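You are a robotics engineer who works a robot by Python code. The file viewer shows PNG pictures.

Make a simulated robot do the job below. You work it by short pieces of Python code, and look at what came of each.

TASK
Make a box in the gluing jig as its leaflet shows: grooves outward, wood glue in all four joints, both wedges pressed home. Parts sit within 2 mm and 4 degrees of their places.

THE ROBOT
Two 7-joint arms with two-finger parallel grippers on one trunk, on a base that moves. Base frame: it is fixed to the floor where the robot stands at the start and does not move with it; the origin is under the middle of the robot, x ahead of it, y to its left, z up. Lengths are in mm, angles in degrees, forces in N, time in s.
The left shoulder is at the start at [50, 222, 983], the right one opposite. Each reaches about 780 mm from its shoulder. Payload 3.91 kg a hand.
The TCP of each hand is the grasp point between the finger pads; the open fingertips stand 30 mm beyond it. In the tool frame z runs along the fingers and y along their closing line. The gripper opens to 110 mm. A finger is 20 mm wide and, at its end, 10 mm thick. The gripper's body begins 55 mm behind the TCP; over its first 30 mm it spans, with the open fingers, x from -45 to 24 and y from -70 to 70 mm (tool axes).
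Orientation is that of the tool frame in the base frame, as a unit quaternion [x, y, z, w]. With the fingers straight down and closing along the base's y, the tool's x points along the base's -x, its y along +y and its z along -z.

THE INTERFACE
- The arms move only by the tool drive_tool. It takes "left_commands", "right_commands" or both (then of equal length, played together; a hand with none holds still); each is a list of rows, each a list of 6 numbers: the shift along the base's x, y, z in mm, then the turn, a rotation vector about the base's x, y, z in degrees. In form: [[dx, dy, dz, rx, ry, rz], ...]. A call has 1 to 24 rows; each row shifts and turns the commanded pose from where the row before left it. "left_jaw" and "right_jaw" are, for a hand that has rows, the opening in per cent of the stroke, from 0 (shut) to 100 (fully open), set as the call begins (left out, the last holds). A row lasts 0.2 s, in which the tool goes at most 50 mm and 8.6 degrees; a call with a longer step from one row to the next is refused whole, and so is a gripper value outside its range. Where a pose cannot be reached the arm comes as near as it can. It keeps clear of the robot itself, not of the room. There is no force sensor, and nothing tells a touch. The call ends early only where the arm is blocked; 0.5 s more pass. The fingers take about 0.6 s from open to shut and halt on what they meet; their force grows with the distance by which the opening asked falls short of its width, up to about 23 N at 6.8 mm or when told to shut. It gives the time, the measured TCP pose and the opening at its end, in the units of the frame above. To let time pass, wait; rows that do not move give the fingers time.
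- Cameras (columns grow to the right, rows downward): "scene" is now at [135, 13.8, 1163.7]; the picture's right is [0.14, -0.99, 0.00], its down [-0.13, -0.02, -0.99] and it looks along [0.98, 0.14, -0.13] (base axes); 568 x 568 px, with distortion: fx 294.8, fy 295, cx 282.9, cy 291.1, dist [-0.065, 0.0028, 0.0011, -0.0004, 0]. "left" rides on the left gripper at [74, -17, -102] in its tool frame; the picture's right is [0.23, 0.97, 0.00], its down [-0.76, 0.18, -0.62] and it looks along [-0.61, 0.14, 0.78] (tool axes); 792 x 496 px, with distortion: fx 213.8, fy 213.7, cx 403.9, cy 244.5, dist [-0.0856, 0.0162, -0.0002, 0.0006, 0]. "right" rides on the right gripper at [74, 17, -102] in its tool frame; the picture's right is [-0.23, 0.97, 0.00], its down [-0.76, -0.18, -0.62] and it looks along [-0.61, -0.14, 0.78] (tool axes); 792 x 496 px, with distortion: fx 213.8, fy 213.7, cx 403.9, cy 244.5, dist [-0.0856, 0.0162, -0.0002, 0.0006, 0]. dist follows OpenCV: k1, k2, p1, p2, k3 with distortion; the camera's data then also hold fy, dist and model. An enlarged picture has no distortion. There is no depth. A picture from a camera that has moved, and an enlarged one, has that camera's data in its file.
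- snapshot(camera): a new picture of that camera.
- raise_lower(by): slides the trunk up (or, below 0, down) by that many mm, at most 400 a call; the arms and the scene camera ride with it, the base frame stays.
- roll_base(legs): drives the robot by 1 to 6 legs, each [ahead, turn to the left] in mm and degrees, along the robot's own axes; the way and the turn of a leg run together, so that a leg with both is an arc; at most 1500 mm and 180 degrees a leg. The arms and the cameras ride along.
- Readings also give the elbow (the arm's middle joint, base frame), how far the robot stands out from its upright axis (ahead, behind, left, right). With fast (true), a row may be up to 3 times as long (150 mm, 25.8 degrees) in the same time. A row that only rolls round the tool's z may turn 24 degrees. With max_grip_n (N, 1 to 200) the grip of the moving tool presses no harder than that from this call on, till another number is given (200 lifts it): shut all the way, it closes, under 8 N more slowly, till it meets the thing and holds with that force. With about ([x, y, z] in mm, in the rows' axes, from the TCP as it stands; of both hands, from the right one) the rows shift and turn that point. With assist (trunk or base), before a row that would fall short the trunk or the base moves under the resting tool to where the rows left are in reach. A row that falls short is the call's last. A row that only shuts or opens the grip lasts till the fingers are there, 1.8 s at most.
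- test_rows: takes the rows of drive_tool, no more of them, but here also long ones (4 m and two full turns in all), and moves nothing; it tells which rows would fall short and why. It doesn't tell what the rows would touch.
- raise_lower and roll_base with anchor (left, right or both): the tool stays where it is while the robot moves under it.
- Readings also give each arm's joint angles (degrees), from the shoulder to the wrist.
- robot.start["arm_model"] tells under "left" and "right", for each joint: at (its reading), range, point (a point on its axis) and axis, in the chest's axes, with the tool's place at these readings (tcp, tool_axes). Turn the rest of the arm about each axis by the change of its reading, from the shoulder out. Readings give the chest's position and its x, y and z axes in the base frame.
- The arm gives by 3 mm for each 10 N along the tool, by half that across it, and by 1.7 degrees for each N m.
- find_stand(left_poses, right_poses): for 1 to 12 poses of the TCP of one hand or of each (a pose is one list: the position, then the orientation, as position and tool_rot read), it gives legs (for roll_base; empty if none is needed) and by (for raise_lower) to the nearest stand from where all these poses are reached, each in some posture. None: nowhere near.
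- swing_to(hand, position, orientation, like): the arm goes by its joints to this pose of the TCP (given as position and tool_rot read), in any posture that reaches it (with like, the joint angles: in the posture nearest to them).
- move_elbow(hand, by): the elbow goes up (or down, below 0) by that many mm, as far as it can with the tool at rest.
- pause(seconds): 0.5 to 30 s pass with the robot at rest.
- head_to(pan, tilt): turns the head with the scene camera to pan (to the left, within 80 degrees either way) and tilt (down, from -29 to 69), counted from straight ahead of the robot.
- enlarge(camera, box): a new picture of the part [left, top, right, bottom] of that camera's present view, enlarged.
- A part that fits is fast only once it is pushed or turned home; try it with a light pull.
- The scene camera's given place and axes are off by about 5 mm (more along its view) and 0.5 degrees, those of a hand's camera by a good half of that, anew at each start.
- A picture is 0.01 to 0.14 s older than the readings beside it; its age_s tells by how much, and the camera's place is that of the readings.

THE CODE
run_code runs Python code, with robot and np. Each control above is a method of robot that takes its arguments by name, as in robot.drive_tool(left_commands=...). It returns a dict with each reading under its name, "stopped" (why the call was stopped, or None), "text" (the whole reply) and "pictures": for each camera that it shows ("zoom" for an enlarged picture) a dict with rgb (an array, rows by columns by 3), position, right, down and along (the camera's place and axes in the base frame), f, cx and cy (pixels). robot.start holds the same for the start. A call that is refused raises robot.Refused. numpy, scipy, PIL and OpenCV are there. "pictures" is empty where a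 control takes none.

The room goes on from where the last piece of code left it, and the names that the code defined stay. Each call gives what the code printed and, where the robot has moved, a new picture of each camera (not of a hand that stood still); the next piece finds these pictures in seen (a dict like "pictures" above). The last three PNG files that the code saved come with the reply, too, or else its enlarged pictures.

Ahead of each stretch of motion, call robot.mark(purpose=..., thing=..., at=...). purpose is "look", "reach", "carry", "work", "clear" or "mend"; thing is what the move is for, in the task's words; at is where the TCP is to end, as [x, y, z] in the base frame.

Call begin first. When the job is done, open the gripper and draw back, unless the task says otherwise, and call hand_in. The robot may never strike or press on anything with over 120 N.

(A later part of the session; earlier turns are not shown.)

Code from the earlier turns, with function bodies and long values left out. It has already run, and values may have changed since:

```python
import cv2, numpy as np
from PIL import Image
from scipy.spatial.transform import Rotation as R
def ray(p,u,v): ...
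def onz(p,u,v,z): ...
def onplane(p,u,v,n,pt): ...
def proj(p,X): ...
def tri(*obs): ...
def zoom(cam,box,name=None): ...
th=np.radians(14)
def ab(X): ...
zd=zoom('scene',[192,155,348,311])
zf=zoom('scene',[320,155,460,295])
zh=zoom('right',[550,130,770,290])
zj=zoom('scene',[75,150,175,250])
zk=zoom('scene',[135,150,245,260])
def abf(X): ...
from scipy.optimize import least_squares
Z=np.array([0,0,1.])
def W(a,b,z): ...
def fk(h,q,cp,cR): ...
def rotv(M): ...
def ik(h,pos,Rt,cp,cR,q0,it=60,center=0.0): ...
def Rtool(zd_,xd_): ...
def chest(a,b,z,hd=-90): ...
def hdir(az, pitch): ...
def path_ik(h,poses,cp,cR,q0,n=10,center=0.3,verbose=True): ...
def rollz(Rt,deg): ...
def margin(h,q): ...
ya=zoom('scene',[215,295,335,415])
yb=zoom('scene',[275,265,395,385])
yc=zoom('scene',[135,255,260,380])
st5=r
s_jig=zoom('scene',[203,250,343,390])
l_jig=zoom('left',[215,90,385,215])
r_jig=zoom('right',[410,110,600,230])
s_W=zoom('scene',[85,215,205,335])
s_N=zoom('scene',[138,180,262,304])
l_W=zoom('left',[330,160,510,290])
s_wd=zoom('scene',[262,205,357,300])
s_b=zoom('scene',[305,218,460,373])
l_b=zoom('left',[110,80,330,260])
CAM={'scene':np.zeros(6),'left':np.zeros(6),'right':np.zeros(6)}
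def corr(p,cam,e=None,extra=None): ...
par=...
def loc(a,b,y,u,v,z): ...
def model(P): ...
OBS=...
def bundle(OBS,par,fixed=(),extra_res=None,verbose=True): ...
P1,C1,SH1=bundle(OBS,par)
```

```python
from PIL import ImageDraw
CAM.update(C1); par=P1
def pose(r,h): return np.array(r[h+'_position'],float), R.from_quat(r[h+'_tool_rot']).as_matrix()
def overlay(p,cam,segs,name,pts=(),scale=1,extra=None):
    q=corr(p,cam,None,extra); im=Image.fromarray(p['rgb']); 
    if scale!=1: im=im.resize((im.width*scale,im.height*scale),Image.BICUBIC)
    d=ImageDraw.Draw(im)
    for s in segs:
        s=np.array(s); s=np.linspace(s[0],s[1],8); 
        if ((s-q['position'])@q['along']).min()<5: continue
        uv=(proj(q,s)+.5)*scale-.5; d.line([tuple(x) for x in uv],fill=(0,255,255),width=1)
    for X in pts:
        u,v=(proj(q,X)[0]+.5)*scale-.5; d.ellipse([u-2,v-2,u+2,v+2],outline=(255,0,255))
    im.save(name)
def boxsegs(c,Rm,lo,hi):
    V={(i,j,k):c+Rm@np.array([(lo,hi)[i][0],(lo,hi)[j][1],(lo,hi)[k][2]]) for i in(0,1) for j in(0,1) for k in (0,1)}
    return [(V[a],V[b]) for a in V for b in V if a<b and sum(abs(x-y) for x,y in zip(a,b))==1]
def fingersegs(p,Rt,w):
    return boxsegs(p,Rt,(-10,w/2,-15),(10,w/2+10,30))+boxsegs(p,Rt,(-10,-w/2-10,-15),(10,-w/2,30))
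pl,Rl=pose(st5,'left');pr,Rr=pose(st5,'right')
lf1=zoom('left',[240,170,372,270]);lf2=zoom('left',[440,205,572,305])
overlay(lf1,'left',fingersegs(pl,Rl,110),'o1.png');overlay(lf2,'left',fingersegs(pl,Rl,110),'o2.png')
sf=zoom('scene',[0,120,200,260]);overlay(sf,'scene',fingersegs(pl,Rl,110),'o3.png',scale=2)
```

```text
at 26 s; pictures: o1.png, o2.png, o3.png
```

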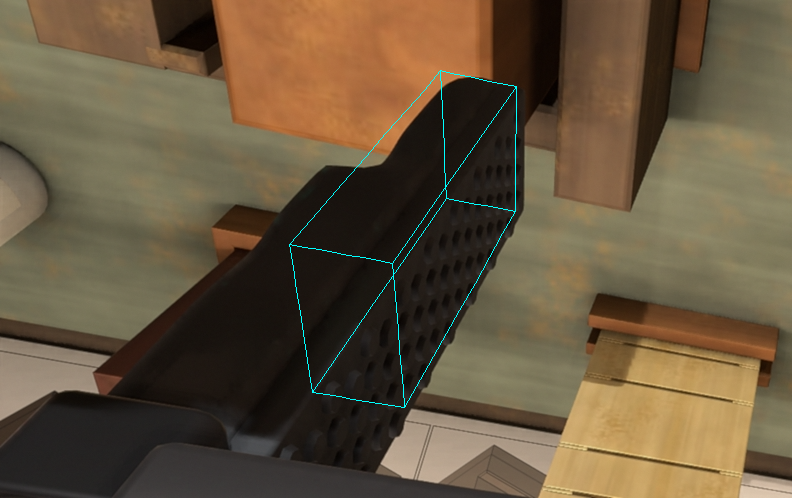

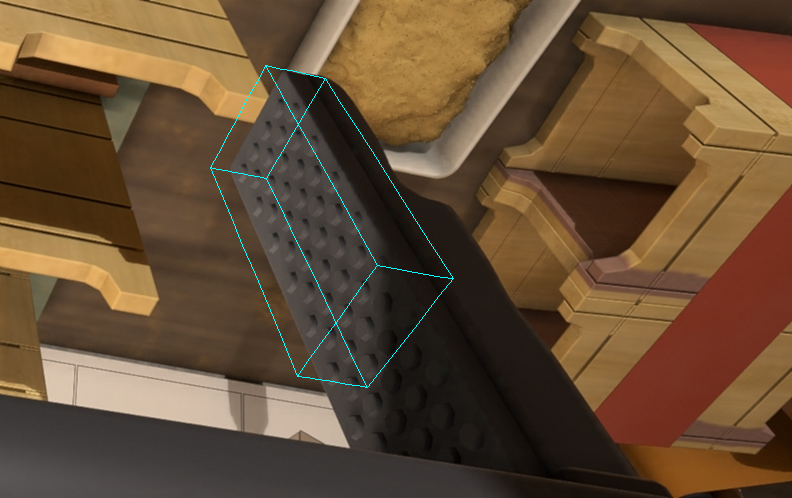

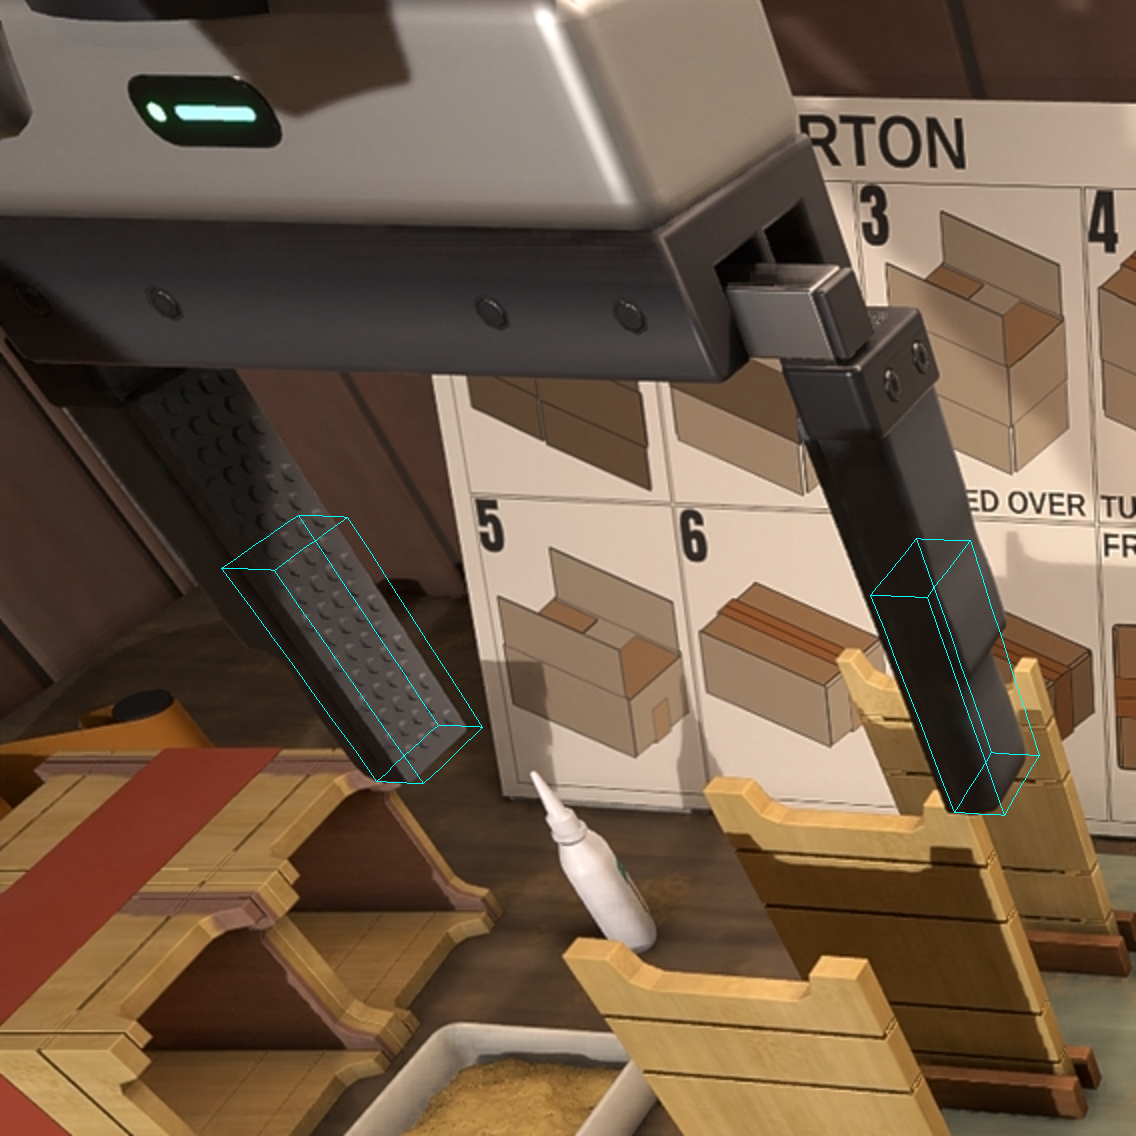

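```python
rf1=zoom('right',[240,200,372,300]);rf2=zoom('right',[440,165,572,265])
overlay(rf1,'right',fingersegs(pr,Rr,110),'o1.png');overlay(rf2,'right',fingersegs(pr,Rr,110),'o2.png')
sf2=zoom('scene',[320,150,540,310]);overlay(sf2,'scene',fingersegs(pr,Rr,110),'o3.png',scale=2)
```

```text
at 26 s; pictures: o1.png, o2.png, o3.png
```

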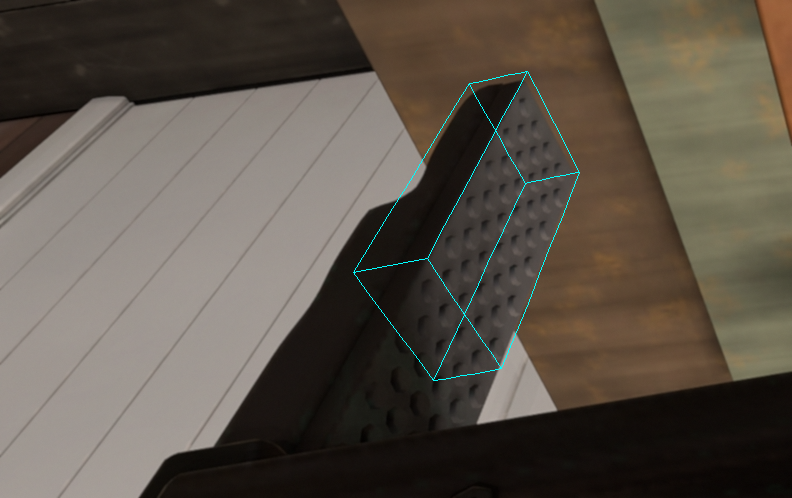

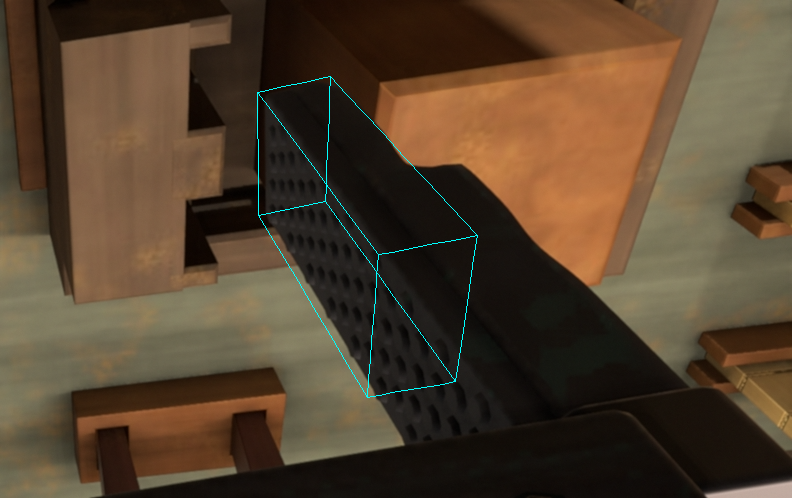

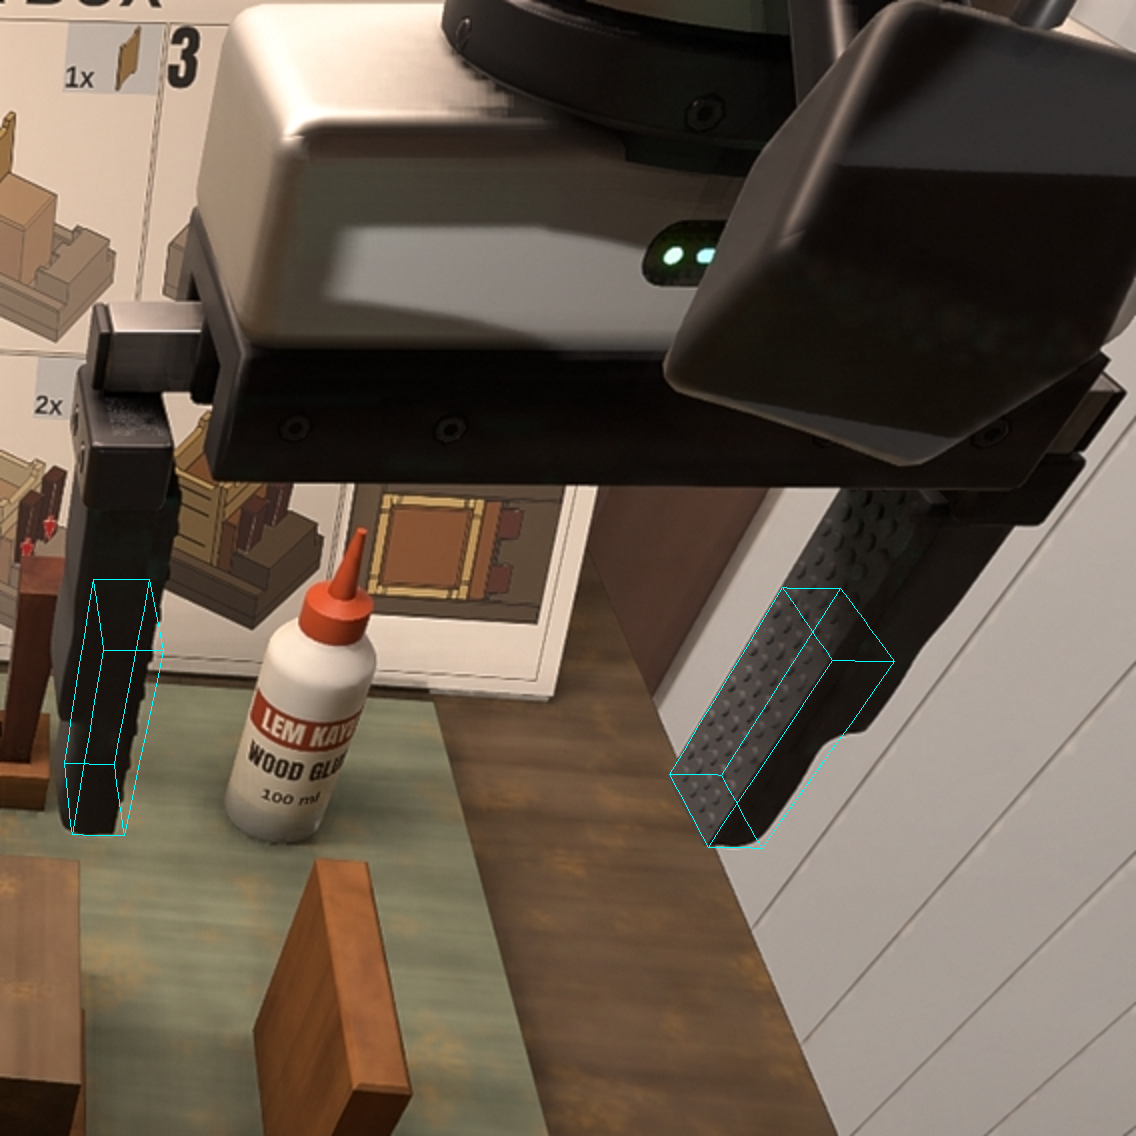

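```python
FO=[(lf1,'left',pl,Rl,[((1,-1),(524,92)),((-1,-1),(524,210))],None),(lf2,'left',pl,Rl,[((1,1),(279,68)),((-1,1),(231,168))],None),
(rf1,'right',pr,Rr,[((1,-1),(523,80)),((-1,-1),(574,176))],None),(rf2,'right',pr,Rr,[((1,1),(266,99)),((-1,1),(266,220))],None),
(sf,'scene',pl,Rl,[((1,1),(207.3,391.3)),((-1,1),(231.8,362.8)),((1,-1),(474.8,404.8))],('s5','l5')),
(sf2,'scene',pr,Rr,[((1,-1),(355.3,422.3)),((-1,-1),(335.3,385.8)),((1,1),(57.3,416.3))],('s5','r5'))]
par.update(fw=10,fo=55.5,fz=30)
def fres(P,C,S,show=False):
    out=[[(P['fw']-9.7)/.4,(P['fo']-55.5)/.7,(P['fz']-30)/.4]]
    for p,cam,t,Rt,l,sh in FO:
        q=corr(p,cam,C[cam],S[sh[0]] if sh else None)
        for (sx,sy),uv in l:
            X=t+Rt@np.array([sx*P['fw'],sy*P['fo'],P['fz']])+(S[sh[1]][:3] if sh else 0)
            e=proj(q,X)[0]-uv; out.append(e/(1.5 if sh else 2.5))
            if show: print(cam,e)
    return np.concatenate(out)
P1,C1,SH1=bundle(OBS,par,extra_res=fres); fres(P1,C1,SH1,True)
CAM.update(C1);par=P1
r_wd=zoom('right',[425,215,525,278])
```

```text
s5 {} 0.81
l5 {} 0.61
r5 {} 0.64
s4 {} 0.73
s3 {} 0.47
s5 {} 0.96
s5 {} 0.54
l5 {} 0.77
s4 {} 0.94
r3 {} 1.14
s3 {} 0.7
s3 {} 0.72
s5 {} 0.55
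l5 {} 0.83
s4 {} 0.52
s3 {} 1.04
{'ja': (914.8, 0.4), 'jb': (-47.6, 0.7), 'jy': (-0.6, 0.1), 'cu': (35.3, 0.1), 'cv': (35.2, 0.2), 'cl': (1009.6, 0.8), 'wo': (69.7, 0.3), 'wi': (44.0, 0.3), 'hv': (61.5, 0.2), 'wt': (970.8, 0.9), 'wl': (970.0, 1.0), 'bo': (-109.0, 0.3), 'bv': (44.2, 0.2), 'bt': (972.6, 0.9), 'mz': (895.4, 1.0), 'ww': (43.9, 0.2), 'nw': (35.9, 0.2), 't2': (3.9, 0.1), 'sz': (1034.3, 0.9), 'Wa_a': (1123.6, 0.8), 'Wa_b': (-55.4, 0.7), 'Wa_y': (-0.7, 0.2), 'Wb_a': (1123.0, 0.8), 'Wb_b': (-134.8, 0.9), 'Wb_y': (-1.0, 0.3), 'Na_a': (1002.0, 0.7), 'Na_b': (-212.6, 1.1), 'Na_y': (-0.3, 0.6), 'Nb_a': (1121.8, 0.9), 'Nb_b': (-214.3, 1.1), 'Nb_y': (-1.2, 0.5), 'Pa': (726.4, 0.6), 'Pb': (-40.1, 0.8), 'Py': (-0.6, 0.2), 'pt': (7.9, 0.1), 'pw': (43.0, 0.2), 'pz': (988.0, 0.9), 'Ba': (714.7, 0.8), 'Bb': (-199.1, 1.4), 'Bz': (1032.3, 1.0), 'fw': (9.6, 0.1), 'fo': (55.6, 0.2), 'fz': (30.0, 0.4)}
{'scene': [0.86, 5.36, 5.23, -0.08, -0.57, 0.39], 'left': [-2.97, -1.08, -0.77, 0.04, 0.01, 0.12], 'right': [1.36, 1.99, -4.97, 0.04, -0.0, 0.1]}
{'l5': [0.1, 0.24, -0.23, 0.02, -0.01, 0.01], 'r3': [-0.17, -0.43, 0.44, -0.01, -0.02, -0.02], 'r5': [0.1, 0.12, -0.01, 0.01, 0.02, -0.0], 's3': [0.16, 0.1, 0.27, -0.0, 0.0, -0.01], 's4': [-0.11, 0.12, -0.29, 0.03, 0.0, 0.01], 's5': [-0.08, -0.19, -0.13, -0.02, -0.02, 0.0]}
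left [-0.1 -1.2]
left [-1.3  0.9]
left [2.3 2.1]
left [-3.3 -0. ]
right [0.8 0.2]
right [0.5 1. ]
right [-0.1 -0.1]
right [ 0.2 -2.9]
scene [-2.1 -0.4]
scene [2.2 0.8]
scene [-0.2  0.4]
scene [-0.8 -0.7]
scene [0.6 0.8]
scene [ 0.8 -0.2]
at 26 s; pictures: 059_zoom.png
```

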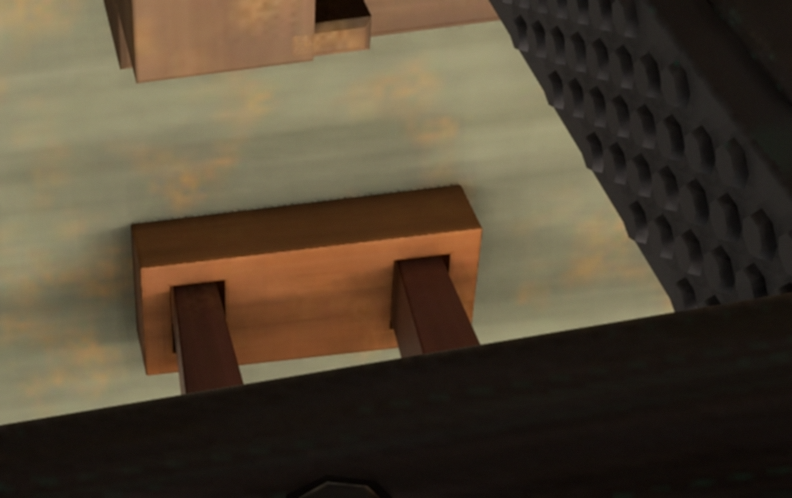

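```python
tj=th+np.radians(par['jy']); U=np.array([np.cos(tj),np.sin(tj),0]);V=np.array([-np.sin(tj),np.cos(tj),0]); O=W(par['ja'],par['jb'],0)
def J(u,v,z): return O+u*U+v*V+z*Z
def uvz(X): return np.round([(X-O)@U,(X-O)@V,X[2]],1)
def cs(p,sh): return corr(p,{'s':'scene','l':'left','r':'right'}[sh[0]],None,SH1.get(sh))
def T(name,*obs):
    X,e=tri(*[(cs(p,sh),u,v) for p,sh,u,v in obs]); print(name.ljust(12),uvz(X),e); return X
def ONZ(name,p,sh,u,v,z): X=onz(cs(p,sh),u,v,z); print(name.ljust(12),uvz(X)); return X
def ONV(name,p,sh,u,v,vv): X=onplane(cs(p,sh),u,v,V,J(0,vv,0)); print(name.ljust(12),uvz(X)); return X
def ONU(name,p,sh,u,v,uu): X=onplane(cs(p,sh),u,v,U,J(uu,0,0)); print(name.ljust(12),uvz(X)); return X
for n in('Wa','Wb','Na','Nb'): print(n,uvz(W(par[n+'_a'],par[n+'_b'],par['sz'])))
print('P',uvz(W(par['Pa'],par['Pb'],par['pz'])),'B',uvz(W(par['Ba'],par['Bb'],par['Bz'])))
T('railinnerL',(s_jig,'s5',115,349),(ya,'s4',115,337),(r_jig,'r5',531,172))
T('railouterL',(s_jig,'s5',103,387),(ya,'s4',104,372),(r_jig,'r5',542,123))
T('railinnerR',(s_jig,'s5',531,390),(ya,'s4',524,364),(r_jig,'r5',107,215))
T('slotF a',(s_jig,'s5',438,312),(ya,'s4',430,282),(l_jig,'l5',216,152),(r_jig,'r5',219,276))
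T('slotF b',(s_jig,'s5',441,251),(ya,'s4',432,229),(l_jig,'l5',232,233),(r_jig,'r5',218,343))
T('slotB a',(s_jig,'s5',445,207),(ya,'s4',433,193),(l_jig,'l5',245,293),(r_jig,'r5',217,396))
T('slotB b',(s_jig,'s5',448,154),(ya,'s4',435,148),(l_jig,'l5',258,360),(r_jig,'r5',216,452))
T('blockIF',(s_jig,'s5',403,327),(ya,'s4',397,295),(l_jig,'l5',254,165),(r_jig,'r5',252,249))
T('blockmid',(s_jig,'s5',408,252),(l_jig,'l5',269,240),(r_jig,'r5',247,337))
ONV('floorback',s_jig,'s5',380,235,-44.5);ONV('floorback',ya,'s4',370,244,-44.5)
ONV('backrail in',s_jig,'s5',380,188,-44.5);ONV('backrail in',ya,'s4',370,191,-44.5)
T('coretop FR',(s_jig,'s5',320,219),(l_jig,'l5',288,227),(r_jig,'r5',384,312),(ya,'s4',317,182))
T('w1 FL',(s_wd,'s5',168,141),(yb,'s4',53,82),(zd,'s3',341,87))
T('w1 FR',(s_wd,'s5',228,143),(yb,'s4',92,83),(zd,'s3',378,88))
T('w1 BL',(s_wd,'s5',175,95),(yb,'s4',56,57),(zd,'s3',342,78))
T('w1 BR',(s_wd,'s5',235,97),(yb,'s4',95,58),(zd,'s3',378,79))
T('w2 FL',(s_wd,'s5',368,152),(yb,'s4',180,87),(zd,'s3',460,89))
T('w2 BL',(s_wd,'s5',371,107),(yb,'s4',181,60),(zd,'s3',461,80))
T('w1 lowFL',(s_wd,'s5',166,352),(r_wd,'r5',400,261),(yb,'s4',54,227))
T('w1 lowFR',(s_wd,'s5',200,353),(r_wd,'r5',400,261),(yb,'s4',77,227))
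T('w1 lowFL',(s_wd,'s5',166,352),(r_wd,'r5',443,256),(yb,'s4',54,227))
T('w2 lowFL',(s_wd,'s5',349,364),(r_wd,'r5',217,282),(yb,'s4',173,231))
T('w2 lowFR',(s_wd,'s5',382,366),(r_wd,'r5',174,286),(yb,'s4',196,232))
T('holdFL',(s_wd,'s5',133,365),(r_wd,'r5',482,229));T('holdFR',(s_wd,'s5',406,385),(r_wd,'r5',141,267))
T('notchL',(s_W,'s5',110,246),(l_W,'l5',572,221));T('notchR',(s_W,'s5',248,256),(l_W,'l5',449,196))
T('holderrail',(s_W,'s5',168,467),(l_W,'l5',574,98))
ONV('Nnotch',s_N,'s5',400,147,-165+4);ONV('Nnotch',zk,'s3',450,83,-165+4)
```

```text
Wa [ 208.9   -5.5 1034.3]
Wb [ 209.2  -85.  1034.3]
Na [  89.  -164.1 1034.3]
Nb [ 208.8 -164.5 1034.3]
P [-188.5    5.5  988. ] B [-198.4 -153.6 1032.3]
railinnerL   [ 43.3  45.5 942.5] [0.2, 0.3, 0.3]
railouterL   [ 44.2  60.9 940.7] [0.3, 0.2, 0.1]
railinnerR   [-108.3   55.6  953.6] [2.3, 1.0, 2.1]
slotF a      [-73.6  37.  972.1] [0.1, 0.5, 0.7, 1.0]
slotF b      [-73.4  11.2 973.3] [0.3, 0.0, 0.2, 0.3]
slotB a      [-73.4 -10.8 972.3] [0.2, 0.5, 0.3, 0.7]
slotB b      [-73.3 -36.9 972.9] [0.1, 0.4, 0.4, 0.4]
blockIF      [-62.   39.7 967.7] [1.4, 0.8, 4.5, 2.4]
blockmid     [-61.9  10.9 970.8] [0.6, 0.3, 0.5]
floorback    [-47.8 -44.5 910. ]
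floorback    [-47.1 -44.5 910.2]
backrail in  [-47.1 -44.5 941. ]
backrail in  [-46.9 -44.5 940.9]
coretop FR   [ -32.1   32.2 1011.8] [0.3, 0.3, 0.3, 0.3]
w1 FL        [ -25.1 -150.6 1000.2] [0.1, 0.3, 0.2]
w1 FR        [ -43.1 -152.3  999.5] [0.3, 0.2, 0.5]
w1 BL        [ -24.3 -175.   999.5] [0.5, 0.1, 0.5]
w1 BR        [ -42.8 -176.7  998.8] [0.3, 0.3, 0.5]
w2 FL        [ -84.  -152.   999.3] [0.2, 0.3, 0.1]
w2 BL        [ -84.6 -176.6  998.7] [0.4, 0.5, 0.4]
w1 lowFL     [ -24.1 -175.9  892.3] [1.5, 3.9, 3.0]
w1 lowFR     [ -36.1 -150.4  916.5] [0.2, 0.8, 0.7]
w1 lowFL     [ -24.6 -151.3  915.2] [0.4, 1.0, 0.7]
w2 lowFL     [ -84.6 -150.1  916.8] [0.9, 0.8, 0.5]
w2 lowFR     [ -95.8 -150.5  916.4] [0.5, 0.5, 0.3]
holdFL       [ -14.6 -143.5  915.8] [0.4, 0.4]
holdFR       [-104.1 -142.9  916. ] [0.2, 0.2]
notchL       [ 233.    -2.7 1021.9] [0.7, 0.7]
notchR       [ 186.1   -3.2 1021.8] [0.4, 0.4]
holderrail   [258.8   5.5 912.5] [0.2, 0.2]
Nnotch       [  92.4 -161.  1022.8]
Nnotch       [  91.6 -161.  1022. ]
at 26 s; pictures: none, as the robot has not moved
```

```python
from scipy.spatial import cKDTree
def boxpts(lo,hi,step=8):
    g=[np.linspace(l,h,max(2,int((h-l)/step)+1)) for l,h in zip(lo,hi)]
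    P=np.stack(np.meshgrid(*g,indexing='ij'),-1).reshape(-1,3)
    return P[(np.isclose(P,lo)|np.isclose(P,hi)).any(1)]
def cylpts(r,z0,z1,step=8):
    a=np.linspace(0,2*np.pi,max(6,int(2*np.pi*r/step)),endpoint=False)
    return np.array([[r*np.cos(t),r*np.sin(t),z] for z in np.linspace(z0,z1,max(2,int(abs(z1-z0)/step)+1)) for t in a])
def handpts(h,w):
    s=1 if h=='right' else -1
    Mc=np.array([[-.23*s,.97,0],[-.76,-.18*s,-.62],[-.61,-.14*s,.78]]).T
    P=[boxpts((-10,w/2,0),(10,w/2+10,30)),boxpts((-10,-w/2-10,0),(10,-w/2,30)),boxpts((-11,w/2,-55),(11,w/2+15,0)),boxpts((-11,-w/2-15,-55),(11,-w/2,0)),
       boxpts((-45,-70,-85),(24,70,-55)),boxpts((-45,-72,-115),(32,72,-85)),cylpts(45,-140,-115),cylpts(58,-240,-140),boxpts((-22,-22,-25),(22,22,2))@Mc.T+[74,17*s,-102]]
    return np.vstack(P)
def jdir(az,pitch):
    f=-V*np.cos(np.radians(az))+U*np.sin(np.radians(az)); return f*np.cos(np.radians(pitch))-Z*np.sin(np.radians(pitch))
phi0=8; GH=52
nt=np.array([np.cos(np.radians(phi0)),0,-np.sin(np.radians(phi0))]); Mb=np.stack([np.cross([0,1,0],nt),[0,1,0],nt],1)
bot=np.vstack([cylpts(20,-GH,88-GH),cylpts(12,88-GH,108-GH)])@Mb.T; tip_t=nt*(137-GH)
RH=np.vstack([handpts('right',40),bot]); LH=np.vstack([handpts('left',8),boxpts((-44,-4,-3),(44,4,136),6)])
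tree=cKDTree(LH)
def glue_clear(pL,RL,sgn,RR):
    out=[]
    for x in(40,-40):
        for z in (10,60,125):
            t=pL+RL@np.array([x,sgn*7,z]); pR=t-RR@tip_t
            out.append(tree.query((pR+RH@RR.T-pL)@RL)[0].min())
    return np.array(out)
cp=np.array(st5['chest position']);cR=np.array(st5['chest axes']).T
for laz,lp in((-80,10),(-70,15)):
  for raz in (20,35,50):
    for rp,roll in ((20,150),(25,160),(20,180),(30,150),(20,210)):
        f=jdir(laz,lp);f0=jdir(laz,0);RR=rollz(Rtool(jdir(raz,rp),Z),roll);pL=J(50,-25,1120)
        c1=glue_clear(pL,Rtool(f,np.cross(-Z,f0)),-1,RR);c2=glue_clear(pL,Rtool(f,np.cross(Z,f0)),1,RR)
        print(laz,lp,raz,rp,roll,np.round(c1),np.round(c2),'lean',round(np.degrees(np.arccos(-(RR@nt)[2]))))
```

```text
-80 10 20 20 150 [ 2.  8. 13.  1.  2.  5.] [ 2.  1.  5.  1.  8. 13.] lean 41
-80 10 20 25 160 [ 1. 13. 15.  0.  6. 16.] [ 1.  5. 16.  2. 13. 15.] lean 38
-80 10 20 20 180 [ 9. 22. 22.  2. 17. 17.] [ 1. 17. 17.  9. 22. 22.] lean 28
-80 10 20 30 150 [ 1.  3. 10.  1.  2. 14.] [ 1.  3. 14.  1.  3. 10.] lean 48
-80 10 20 20 210 [12. 20. 20. 19. 19. 19.] [19. 19. 19. 12. 20. 20.] lean 41
-80 10 35 20 150 [ 1.  7. 13.  0.  3.  9.] [ 1.  2.  9.  1.  7. 13.] lean 41
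-80 10 35 25 160 [ 1. 12. 14.  1. 14. 16.] [ 1. 14. 16.  1. 12. 14.] lean 38
-80 10 35 20 180 [ 2. 20. 21.  3. 19. 22.] [ 4. 19. 22.  2. 20. 21.] lean 28
-80 10 35 30 150 [ 1.  2.  7.  1.  2. 10.] [ 1.  4. 10.  0.  3.  7.] lean 48
-80 10 35 20 210 [10. 19. 19. 22. 22. 25.] [22. 22. 25. 10. 19. 19.] lean 41
-80 10 50 20 150 [ 1.  9. 13.  2.  4. 12.] [ 1.  9. 12.  2.  5. 13.] lean 41
-80 10 50 25 160 [ 1. 12. 14.  2. 15. 15.] [ 1. 15. 15.  2. 13. 14.] lean 38
-80 10 50 20 180 [ 2. 20. 20.  4. 21. 22.] [12. 21. 22.  2. 20. 20.] lean 28
-80 10 50 30 150 [1. 2. 9. 1. 2. 9.] [2. 9. 9. 1. 1. 9.] lean 48
-80 10 50 20 210 [ 7. 18. 18. 24. 24. 29.] [24. 24. 29.  7. 18. 18.] lean 41
-70 15 20 20 150 [ 1.  6. 11.  0.  1.  1.] [ 1.  1.  1.  1.  6. 11.] lean 41
-70 15 20 25 160 [ 2. 12. 14.  1.  2.  9.] [ 1.  1.  9.  1.  1. 14.] lean 38
-70 15 20 20 180 [ 9. 22. 22.  1. 12. 11.] [ 2. 12. 11.  9. 22. 22.] lean 28
-70 15 20 30 150 [1. 3. 8. 1. 1. 5.] [1. 1. 5. 0. 2. 8.] lean 48
-70 15 20 20 210 [15. 22. 22. 15. 14. 15.] [ 9. 14. 15. 15. 22. 22.] lean 41
-70 15 35 20 150 [ 1.  2. 10.  1.  2.  5.] [ 0.  1.  5.  1.  3. 10.] lean 41
-70 15 35 25 160 [ 2.  7. 13.  1.  5. 16.] [ 1.  2. 16.  2.  7. 13.] lean 38
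-70 15 35 20 180 [ 2. 20. 20.  2. 19. 19.] [ 1. 19. 19.  3. 20. 20.] lean 28
-70 15 35 30 150 [ 2.  3.  5.  1.  2. 11.] [ 1.  3. 11.  1.  3.  5.] lean 48
-70 15 35 20 210 [12. 21. 20. 20. 20. 20.] [20. 20. 20. 12. 21. 20.] lean 41
-70 15 50 20 150 [ 1.  3. 10.  1.  3. 10.] [ 2.  3. 10.  2.  2. 10.] lean 41
-70 15 50 25 160 [ 1.  4. 12.  1.  7. 12.] [ 2.  8. 12.  1.  4. 12.] lean 38
-70 15 50 20 180 [ 2. 18. 19.  3. 22. 22.] [ 3. 22. 22.  3. 18. 19.] lean 28
-70 15 50 30 150 [2. 2. 3. 1. 1. 7.] [1. 1. 7. 1. 3. 3.] lean 48
-70 15 50 20 210 [ 7. 19. 19. 25. 25. 29.] [25. 25. 29.  7. 19. 19.] lean 41
at 26 s; pictures: none, as the robot has not moved
```

```python
def path_ik2(h,poses,q0,n=12,center=0.2):
    q=np.array(q0,float); p0,R0_=fk(h,q,cp,cR)[:2]; out=[]
    for name,p1,R1 in poses:
        rv=rotv(R1@R0_.T); worst=0; m6=999; mm=999; step=0
        for s in np.linspace(0,1,n+1)[1:]:
            qo=q
            q,e,pts=ik(h,p0+(p1-p0)*s,R.from_rotvec(rv*s).as_matrix()@R0_,cp,cR,q,it=16,center=center); worst=max(worst,e); m6=min(m6,abs(q[5])); mm=min(mm,margin(h,q)); step=max(step,np.abs(q-qo).max())
        print('  ',name.ljust(8),q,'err',round(worst,1),'min|j6|',round(m6),'marg',round(mm),'step',round(step),'elbow',uvz(pts[3]))
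        p0,R0_=p1,R1; out.append(q)
    return out
Bot=J(-198.4,-153.6,895.4+GH)
qr5=st5['right_joint angles'];ql5=st5['left_joint angles']
print(uvz(pr),uvz(pl))
pL=J(50,-25,1120);fL=jdir(-80,10);RL=Rtool(fL,np.cross(-Z,jdir(-80,0)))
for gaz in (45,65):
  for raz in (25,45):
    print(gaz,raz)
    Rg=Rtool(jdir(gaz,phi0),Z)
    qs=path_ik2('right',[('pre',Bot-Rg[:,2]*80+Z*15,Rg),('grasp',Bot,Rg),('lift',Bot+Z*130+V*20,Rg)],qr5)
    Rh=Rtool(jdir(raz,20),Z)
    for tot in (205,-155):
        RR=rollz(Rh,tot); tp=lambda x,z: pL+RL@np.array([x,-7,z])-RR@tip_t
        path_ik2('right',[('half',J(-150,-40,1190),rollz(Rh,tot/2)),('g',tp(40,125),RR),('g',tp(40,10),RR),('g',tp(-40,10),RR),('g',tp(-40,125),RR)],qs[-1])
```

```text
[-152.5   70.9 1147.6] [ 133.6   49.6 1171.7]
45 25
   pre      [  24.9   61.6  -49.8  107.3   -3.8    6.9 -118.8] err 0.0 min|j6| 7 marg 26 step 16 elbow [-550.1  264.4 1066.6]
   grasp    [  35.2   46.4  -57.5   93.4  -25.7    5.4 -100.6] err 0.0 min|j6| 5 marg 38 step 3 elbow [-499.   207.6 1030.3]
   lift     [ 71.5  60.9 -86.8 112.3 -17.   -7.6 -85.2] err 0.0 min|j6| 0 marg 32 step 4 elbow [-545.3  187.4 1151.4]
   half     [ 72.6  44.9 -57.9 139.9  34.2 -78.8 -16. ] err 0.0 min|j6| 13 marg 4 step 8 elbow [-492.5  126.1 1145.4]
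   g        [ 57.4  23.9 -49.4 132.9  19.8 -88.3  73.3] err 0.0 min|j6| 80 marg 5 step 8 elbow [-400.9  101.2 1062.8]
   g        [ 76.7   7.3 -67.8 120.3  18.4 -94.2  90.8] err 0.0 min|j6| 89 marg 12 step 2 elbow [-313.2   52.1 1140.5]
   g        [ 83.1   9.  -72.4 104.   23.1 -77.4  90.8] err 0.0 min|j6| 77 marg 22 step 2 elbow [-321.5   47.8 1171.8]
   g        [ 77.4  30.2 -68.7 115.3  27.2 -68.3  85.2] err 0.0 min|j6| 68 marg 29 step 2 elbow [-427.3   80.6 1150.4]
   half     [ 134.9   44.7 -122.6  139.9   31.9  -53.5 -155.5] err 0.0 min|j6| 11 marg 4 step 11 elbow [-491.9  175.8 1351.8]
   g        [ 159.6    0.6 -146.   133.1   11.3  -42.  -171. ] err 29.7 min|j6| 42 marg 1 step 5 elbow [-287.3  224.3 1475. ]
   g        [ 169.   -19.5 -137.4  120.3   33.5  -32.9 -170.1] err 19.5 min|j6| 33 marg 1 step 3 elbow [-183.3  277.3 1469.8]
   g        [ 157.4  -22.  -146.   104.    28.2  -26.  -171. ] err 6.6 min|j6| 26 marg 1 step 1 elbow [-173.3  224.9 1446.3]
   g        [ 150.5   -0.6 -146.   115.9    7.8  -33.4 -171. ] err 60.9 min|j6| 27 marg 1 step 2 elbow [-280.2  182.5 1452.3]
45 45
   pre      [  24.9   61.6  -49.8  107.3   -3.8    6.9 -118.8] err 0.0 min|j6| 7 marg 26 step 16 elbow [-550.1  264.4 1066.6]
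   grasp    [  35.2   46.4  -57.5   93.4  -25.7    5.4 -100.6] err 0.0 min|j6| 5 marg 38 step 3 elbow [-499.   207.6 1030.3]
   lift     [ 71.5  60.9 -86.8 112.3 -17.   -7.6 -85.2] err 0.0 min|j6| 0 marg 32 step 4 elbow [-545.3  187.4 1151.4]
   half     [ 86.3  60.3 -73.  134.5  54.6 -43.  -31.1] err 0.0 min|j6| 11 marg 10 step 7 elbow [-543.9  177.5 1196.9]
   g        [ 64.1  36.  -53.8 128.   42.  -61.5  64.6] err 0.0 min|j6| 44 marg 10 step 9 elbow [-456.   111.7 1103.1]
   g        [ 74.5  14.6 -64.1 119.   31.5 -71.1  76.6] err 0.0 min|j6| 63 marg 16 step 2 elbow [-351.1   58.8 1131.8]
   g        [ 78.7  13.2 -66.7 101.1  37.  -57.2  69.6] err 0.0 min|j6| 57 marg 26 step 2 elbow [-343.8   53.3 1151.7]
   g        [ 74.   33.2 -63.5 109.2  47.7 -48.5  59.6] err 0.0 min|j6| 49 marg 35 step 2 elbow [-441.8   90.9 1138.7]
   half     [ 149.3   46.2 -144.2  134.5    7.6  -18.4 -141.7] err 0.0 min|j6| 9 marg 3 step 8 elbow [-501.6  218.1 1377.9]
   g        [ 150.6   16.3 -146.   128.1  -19.3  -30.5 -171. ] err 28.3 min|j6| 19 marg 1 step 4 elbow [-367.4  186.5 1445.1]
   g        [ 159.8  -10.3 -142.3  119.    -7.5  -31.  -154.8] err 20.3 min|j6| 31 marg 1 step 3 elbow [-229.8  228.7 1468.9]
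   g        [ 147.7  -10.2 -146.   101.1  -16.8  -22.7 -152.5] err 1.9 min|j6| 23 marg 1 step 2 elbow [-230.9  174.4 1438.6]
   g        [ 140.5   14.  -146.   109.3  -28.5  -21.5 -165.5] err 12.6 min|j6| 22 marg 1 step 2 elbow [-355.7  144.8 1416. ]
65 25
   pre      [  51.9   60.1  -75.2   85.5   -5.3   39.1 -111.9] err 0.0 min|j6| 39 marg 28 step 8 elbow [-543.4  208.4 1103.8]
   grasp    [  46.7   45.1  -66.1   77.7  -20.2   34.7 -103.9] err 0.0 min|j6| 35 marg 59 step 1 elbow [-492.6  173.9 1054.6]
   lift     [ 59.6  56.6 -67.8  97.6 -31.1  27.1 -77.7] err 0.0 min|j6| 27 marg 46 step 2 elbow [-533.1  182.9 1117.6]
   half     [ 83.4  48.6 -69.2 139.9  35.2 -74.   -8.8] err 0.0 min|j6| 4 marg 4 step 9 elbow [-505.3  131.5 1184.6]
   g        [ 64.2  28.6 -56.2 132.9  22.6 -85.4  80.7] err 0.0 min|j6| 75 marg 5 step 8 elbow [-421.9   95.  1094.8]
   g        [ 80.8   8.9 -71.1 120.3  21.1 -92.7  95.1] err 0.0 min|j6| 86 marg 12 step 2 elbow [-320.7   49.1 1160.8]
   g        [ 84.9   9.6 -74.3 104.   24.2 -76.6  92.6] err 0.0 min|j6| 77 marg 24 step 2 elbow [-324.1   47.3 1180.8]
   g        [ 78.5  30.5 -70.  115.3  27.4 -67.9  86.2] err 0.0 min|j6| 68 marg 29 step 2 elbow [-428.9   80.4 1155.2]
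   half     [  96.7   50.7  -82.9  139.8 -144.4   68.7   -1. ] err 0.0 min|j6| 4 marg 4 step 32 elbow [-512.1  139.4 1227.8]
   g        [ 105.1   37.3  -96.4  132.9 -150.2   69.   -66.2] err 0.0 min|j6| 69 marg 5 step 5 elbow [-458.7  101.3 1264.2]
   g        [ 114.5   12.   -98.3  120.3 -142.9   75.6  -54.9] err 0.0 min|j6| 70 marg 12 step 2 elbow [-336.4   73.3 1321.4]
   g        [ 113.    10.4 -102.4  104.  -143.3   61.8  -61.1] err 0.0 min|j6| 62 marg 21 step 2 elbow [-328.2   68.9 1313.6]
   g        [ 103.    32.9  -97.2  115.3 -149.4   57.2  -72.5] err 0.0 min|j6| 57 marg 15 step 2 elbow [-438.9   87.7 1257.9]
65 45
   pre      [  51.9   60.1  -75.2   85.5   -5.3   39.1 -111.9] err 0.0 min|j6| 39 marg 28 step 8 elbow [-543.4  208.4 1103.8]
   grasp    [  46.7   45.1  -66.1   77.7  -20.2   34.7 -103.9] err 0.0 min|j6| 35 marg 59 step 1 elbow [-492.6  173.9 1054.6]
   lift     [ 59.6  56.6 -67.8  97.6 -31.1  27.1 -77.7] err 0.0 min|j6| 27 marg 46 step 2 elbow [-533.1  182.9 1117.6]
   half     [ 116.4   60.4 -106.2  134.5   47.6  -31.1  -15.3] err 0.0 min|j6| 1 marg 10 step 11 elbow [-544.3  192.4 1269.4]
   g        [ 77.2  41.7 -68.2 128.   41.7 -53.5  75.2] err 0.0 min|j6| 33 marg 10 step 8 elbow [-478.1  111.4 1157. ]
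   g        [ 81.   17.2 -70.1 119.   33.2 -67.3  82.9] err 0.0 min|j6| 55 marg 16 step 2 elbow [-363.7   55.6 1162.9]
   g        [ 81.8  14.4 -70.2 101.1  37.9 -55.2  72.8] err 0.0 min|j6| 55 marg 26 step 2 elbow [-349.4   52.1 1166.5]
   g        [ 76.3  34.1 -66.5 109.2  47.8 -46.9  61.7] err 0.0 min|j6| 47 marg 35 step 2 elbow [-445.5   90.8 1148.8]
   half     [  94.7   61.2  -82.3  134.5 -126.8   39.5  -27.2] err 0.0 min|j6| 14 marg 9 step 15 elbow [-546.1  181.4 1217.5]
   g        [  90.4   44.2  -82.5  127.9 -140.2   46.7  -94.6] err 0.0 min|j6| 40 marg 10 step 6 elbow [-487.4  114.7 1205.9]
   g        [  92.2   20.   -80.6  119.  -145.1   60.9  -86.6] err 0.0 min|j6| 49 marg 16 step 2 elbow [-376.9   56.7 1216.1]
   g        [  95.2   17.2  -85.3  101.1 -139.9   46.5  -93.5] err 0.0 min|j6| 47 marg 19 step 2 elbow [-362.7   54.1 1229.6]
   g        [  90.    37.1  -83.1  109.2 -132.9   38.1 -106.4] err 0.0 min|j6| 38 marg 24 step 2 elbow [-457.7   92.8 1204.1]
at 26 s; pictures: none, as the robot has not moved
```

```python
def circ(c,Rm,r,n=24):
    P=[c+Rm@np.array([r*np.cos(t),r*np.sin(t),0]) for t in np.linspace(0,2*np.pi,n+1)]; return list(zip(P[:-1],P[1:]))
I3=np.eye(3);segs=[]
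for z_,r_ in((0,19),(80,19),(95,11),(107,11),(137,1.5)): segs+=circ(J(-198.4,-153.6,895.4+z_),I3,r_)
sb=zoom('scene',[335,205,430,300]);overlay(sb,'scene',segs,'o1.png',extra=SH1['s5'])
lb=zoom('left',[140,180,272,263]);overlay(lb,'left',segs,'o2.png',extra=SH1['l5'])
overlay(zf,'scene',segs,'o3.png',extra=SH1['s3'],scale=2)
```

```text
at 26 s; pictures: o1.png, o2.png, o3.png
```

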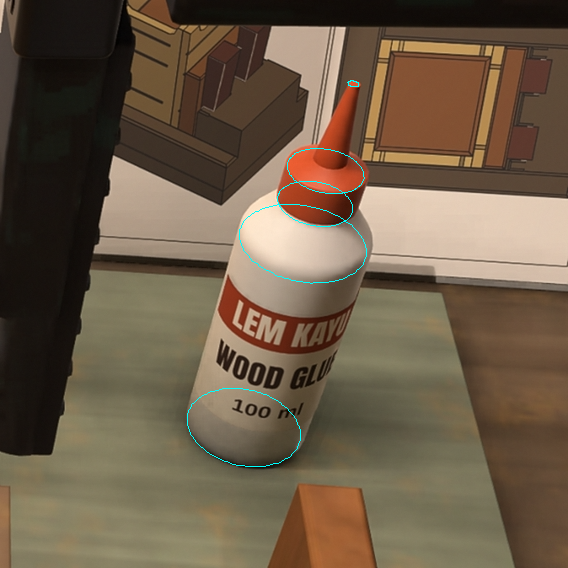

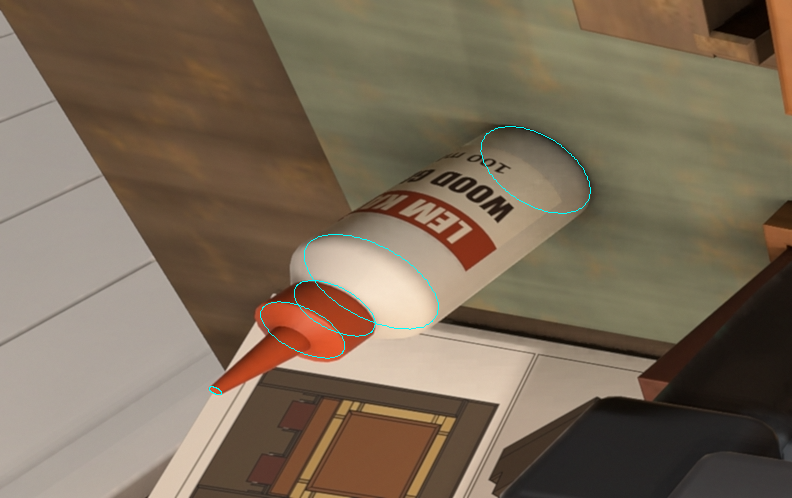

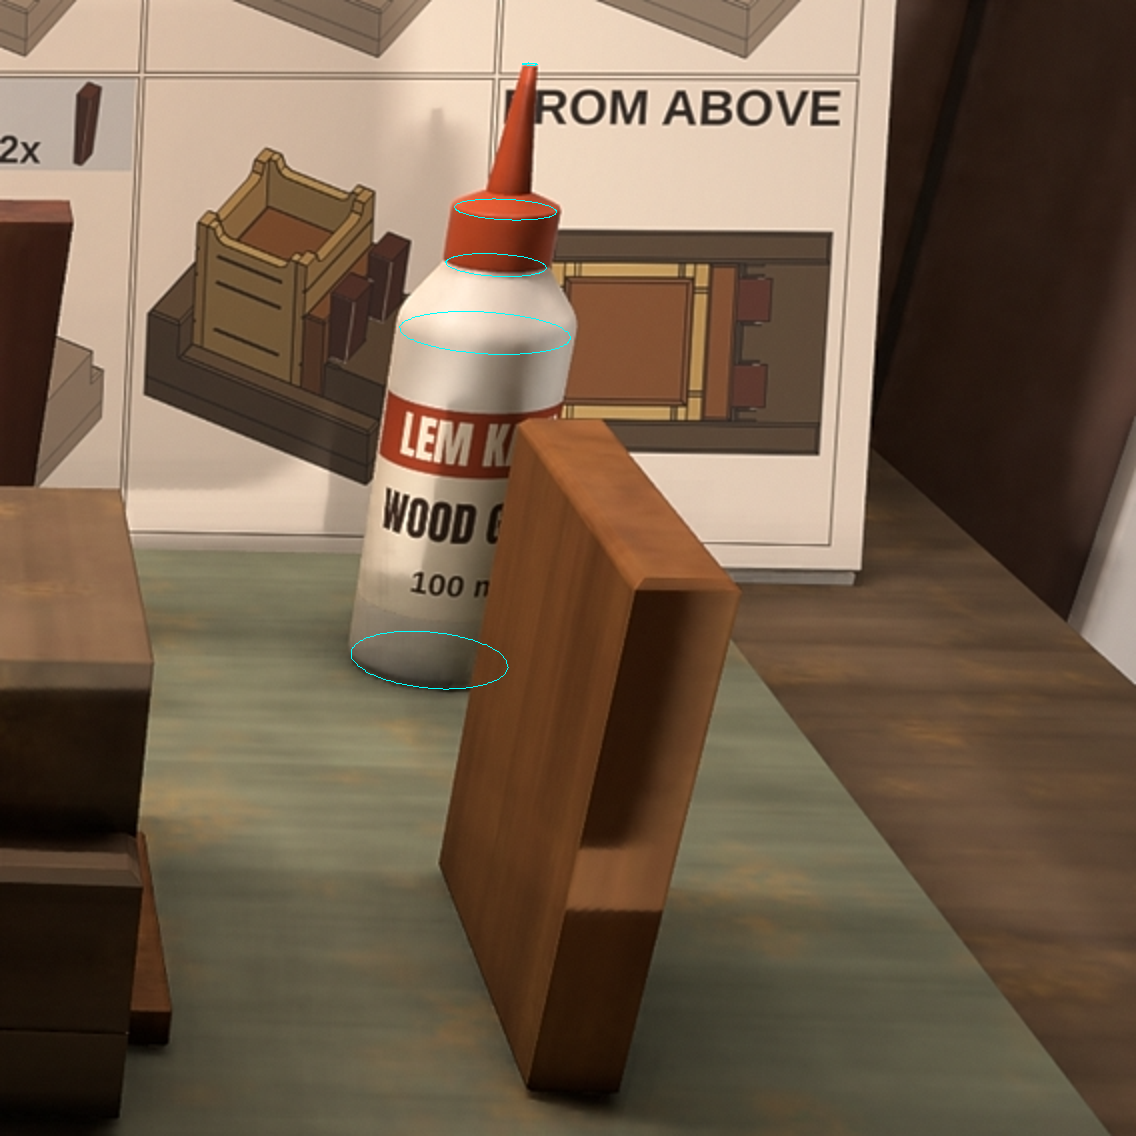

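```python
from scipy.ndimage import gaussian_filter1d
from scipy.spatial.transform import Slerp
ST=[st5]
def cur(h): return pose(ST[-1],h)
def dense(way,vmax,wmax,smooth):
    ps=np.array([w[0] for w in way]); Rs=R.from_matrix([w[1] for w in way]); t=[0]
    for i in range(1,len(way)):
        v=way[i][2] if len(way[i])>2 else vmax
        t.append(t[-1]+max(np.linalg.norm(ps[i]-ps[i-1])/v,np.degrees((Rs[i]*Rs[i-1].inv()).magnitude())/wmax,1e-3))
    t=np.array(t); dt=0.02; pad=2*smooth
    tt=np.arange(-pad,t[-1]+pad+dt,dt); tc=np.clip(tt,0,t[-1])
    Pp=np.stack([np.interp(tc,t,ps[:,k]) for k in range(3)],1); Q=Slerp(t,Rs)(tc).as_quat()
    for i in range(1,len(Q)):
        if Q[i]@Q[i-1]<0: Q[i]*=-1
    if smooth>0:
        Pp=gaussian_filter1d(Pp,smooth/dt,axis=0,mode='nearest',truncate=2); Q=gaussian_filter1d(Q,smooth/dt,axis=0,mode='nearest',truncate=2)
    return Pp,Q/np.linalg.norm(Q,axis=1)[:,None],tt[-1]-tt[0]
def plan(ways,vmax=42,wmax=7.8,smooth=0.6,n=None,start=None):
    D={h:dense([(start or {}).get(h) or cur(h)]+list(w),vmax,wmax,smooth) for h,w in ways.items()}
    N=n or int(np.ceil(max(d[2] for d in D.values())-0.05)); out={}
    for h,(Pp,Q,_) in D.items():
        idx=np.round(np.linspace(0,len(Pp)-1,N+1)).astype(int); p=Pp[idx]; r=R.from_quat(Q[idx])
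        rows=np.c_[np.diff(p,axis=0),np.degrees((r[1:]*r[:-1].inv()).as_rotvec())]
        out[h]=dict(rows=rows,p=p,R=r.as_matrix())
    return out
ENV=dict(mat=((-280,-265,870),(278,88,895.4)),table=((-390,-500,850),(900,104,880)),base=((-109,-61.5,895),(70,61.5,910.2)),wall=((44,-61.5,895),(70,61.5,971.5)),
 railF=((-109,44.5,895),(44,61.5,943.5)),railB=((-109,-61.5,895),(44,-44.5,943.5)),core=((-35.3,-35.3,895),(35.3,35.3,1012)),block=((-109,-44,895),(-62,44,972.6)),
 board=((-196.5,-38,895),(-180.5,49,990)),wedge1=((-43,-176,895),(-24,-151,1000)),wedge2=((-103,-176,895),(-84,-151,1000)),whold=((-104,-184,895),(-14,-143,916)),
 Wa=((165,-9.5,895),(253,-1.5,1035)),Wb=((165,-89,895),(253,-81,1035)),Na=((53,-168,895),(125,-160,1035)),Nb=((173,-168.5,895),(245,-160.5,1035)),
 hWa=((159,-17,895),(259,6,912.5)),hWb=((159,-96,895),(259,-74,912.5)),hNa=((47,-175,895),(131,-153,912.5)),hNb=((167,-176,895),(251,-153,912.5)),
 bottle=((-219,-173,895),(-179,-134,1033)),leaf=((-330,-420,880),(480,-265,1130)),shelf=((-400,-520,1398),(950,-52,1600)),bench=((265,110,800),(950,1500,900)))
MJ=np.stack([U,V,Z],1)
def envdist(Pw,skip=()):
    Pj=(Pw-O)@MJ; o={}
    for k,(lo,hi) in ENV.items():
        if k in skip: continue
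        o[k]=np.linalg.norm(np.maximum(0,np.maximum(np.array(lo)-Pj,Pj-np.array(hi))),axis=1).min()
    return o
def check(pl_,pts,skip={},lim=25):
    for h,d in pl_.items():
        best={}
        for i,(p,Rm) in enumerate(zip(d['p'],d['R'])):
            for k,v in envdist(p+pts[h]@Rm.T,skip.get(h,())).items():
                if v<best.get(k,(lim,0))[0]: best[k]=(round(float(v),1),i)
        print(h,len(d['rows']),'rows, max',np.linalg.norm(d['rows'][:,:3],axis=1).max().round(1),np.linalg.norm(d['rows'][:,3:],axis=1).max().round(1),best)
    if len(pts)==2:
        def at(h,i): return (pl_[h]['p'][i]+pts[h]@pl_[h]['R'][i].T) if h in pl_ else cur(h)[0]+pts[h]@cur(h)[1].T
        n=len(next(iter(pl_.values()))['p'])
        print('hands',[int(cKDTree(at('left',i)).query(at('right',i),distance_upper_bound=300)[0].min().clip(0,300)) for i in range(n)])
def test(pl_):
    n=len(next(iter(pl_.values()))['rows']); k=int(np.ceil(n/24)); kw={}
    for h,d in pl_.items():
        idx=list(range(0,n,k))+[n]; p=d['p'][idx]; r=R.from_matrix(d['R'][idx])
        kw[h+'_commands']=np.c_[np.diff(p,axis=0),np.degrees((r[1:]*r[:-1].inv()).as_rotvec())].round(3).tolist()
    print(robot.test_rows(**kw)['text'])
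def show(r=None):
    r=r or ST[-1]
    print('t',r['t'],'stopped',r['stopped'],'chest z',r['chest position'][2])
    for h in('left','right'):
        p,Rm=pose(r,h); print(h,uvz(p),'z',np.round(Rm[:,2]@MJ,3).tolist(),'x',np.round(Rm[:,0]@MJ,3).tolist(),'w',r[h+'_gripper_width'],'q',r[h+'_joint angles'],'elb',uvz(np.array(r[h+'_elbow'])))
def run(pl_,**kw):
    n=len(next(iter(pl_.values()))['rows']); k=int(np.ceil(n/24)); m=int(np.ceil(n/k))
    for i in range(0,n,m):
        r=robot.drive_tool(**{h+'_commands':d['rows'][i:i+m].round(3).tolist() for h,d in pl_.items()},**kw); ST.append(r)
        if r['stopped']: print(r['text']); break
    return r
Bot=J(-199,-153.6,895.4+GH); Rg=Rtool(jdir(65,phi0),Z)
RW1=Rtool(-Z,-U); gW1=J(208.9,-5.5,1031)
def mix(R0_,R1,s): return R.from_rotvec(rotv(R1@R0_.T)*s).as_matrix()@R0_
p1=plan({'left':[(gW1+Z*55,RW1),(gW1,RW1,20)],
 'right':[(J(-262,-55,1070),mix(Rr,Rg,.62)),(Bot-Rg[:,2]*80+Z*12,Rg),(Bot,Rg,22)]})
check(p1,{'left':handpts('left',36),'right':handpts('right',72)});test(p1)
```

```text
left 24 rows, max 13.8 5.5 {'Wa': (14.0, 24)}
right 24 rows, max 21.5 7.6 {'bottle': (9.8, 24), 'mat': (15.1, 24)}
hands [139, 142, 157, 173, 192, 213, 235, 258, 276, 293, 300, 300, 300, 300, 300, 300, 300, 300, 300, 300, 300, 300, 300, 300, 300]
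every row is in reach
at 26 s; pictures: scene
```

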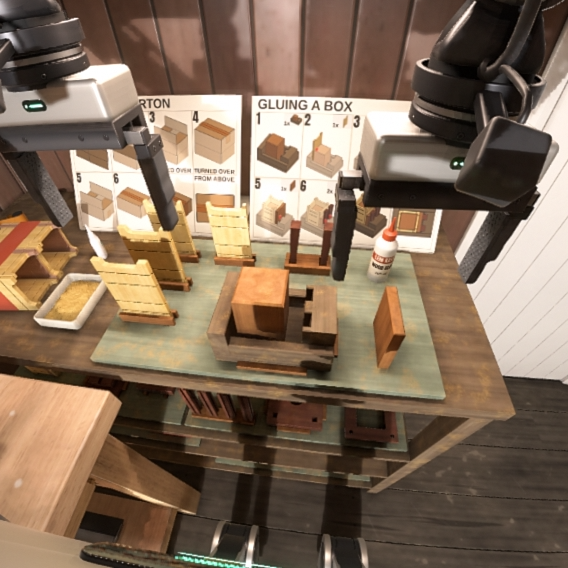

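```python
robot.mark(purpose='reach',thing='first wide side (left hand) and wood glue bottle (right hand)',at=gW1.round().tolist())
r=run(p1,left_jaw=33,right_jaw=66); show()
print(uvz(gW1),uvz(Bot))
```

```text
t 31.3 stopped None chest z 1202.0
left [ 208.1   -5.3 1030.6] z [0.0, 0.002, -1.0] x [-1.0, 0.005, -0.0] w 35.8 q [120.6, 60.0, -124.1, 112.3, 101.4, -78.3, 136.0] elb [ 400.6  202.2 1274.4]
right [-202.1 -153.7  946.8] z [0.899, -0.416, -0.136] x [0.123, -0.059, 0.991] w 72.9 q [68.0, 46.9, -101.0, 76.9, 20.8, 35.6, -130.7] elb [-499.7  141.6 1118.6]
[ 208.9   -5.5 1031. ] [-199.  -153.6  947.4]
at 31 s; pictures: scene, right, left
```

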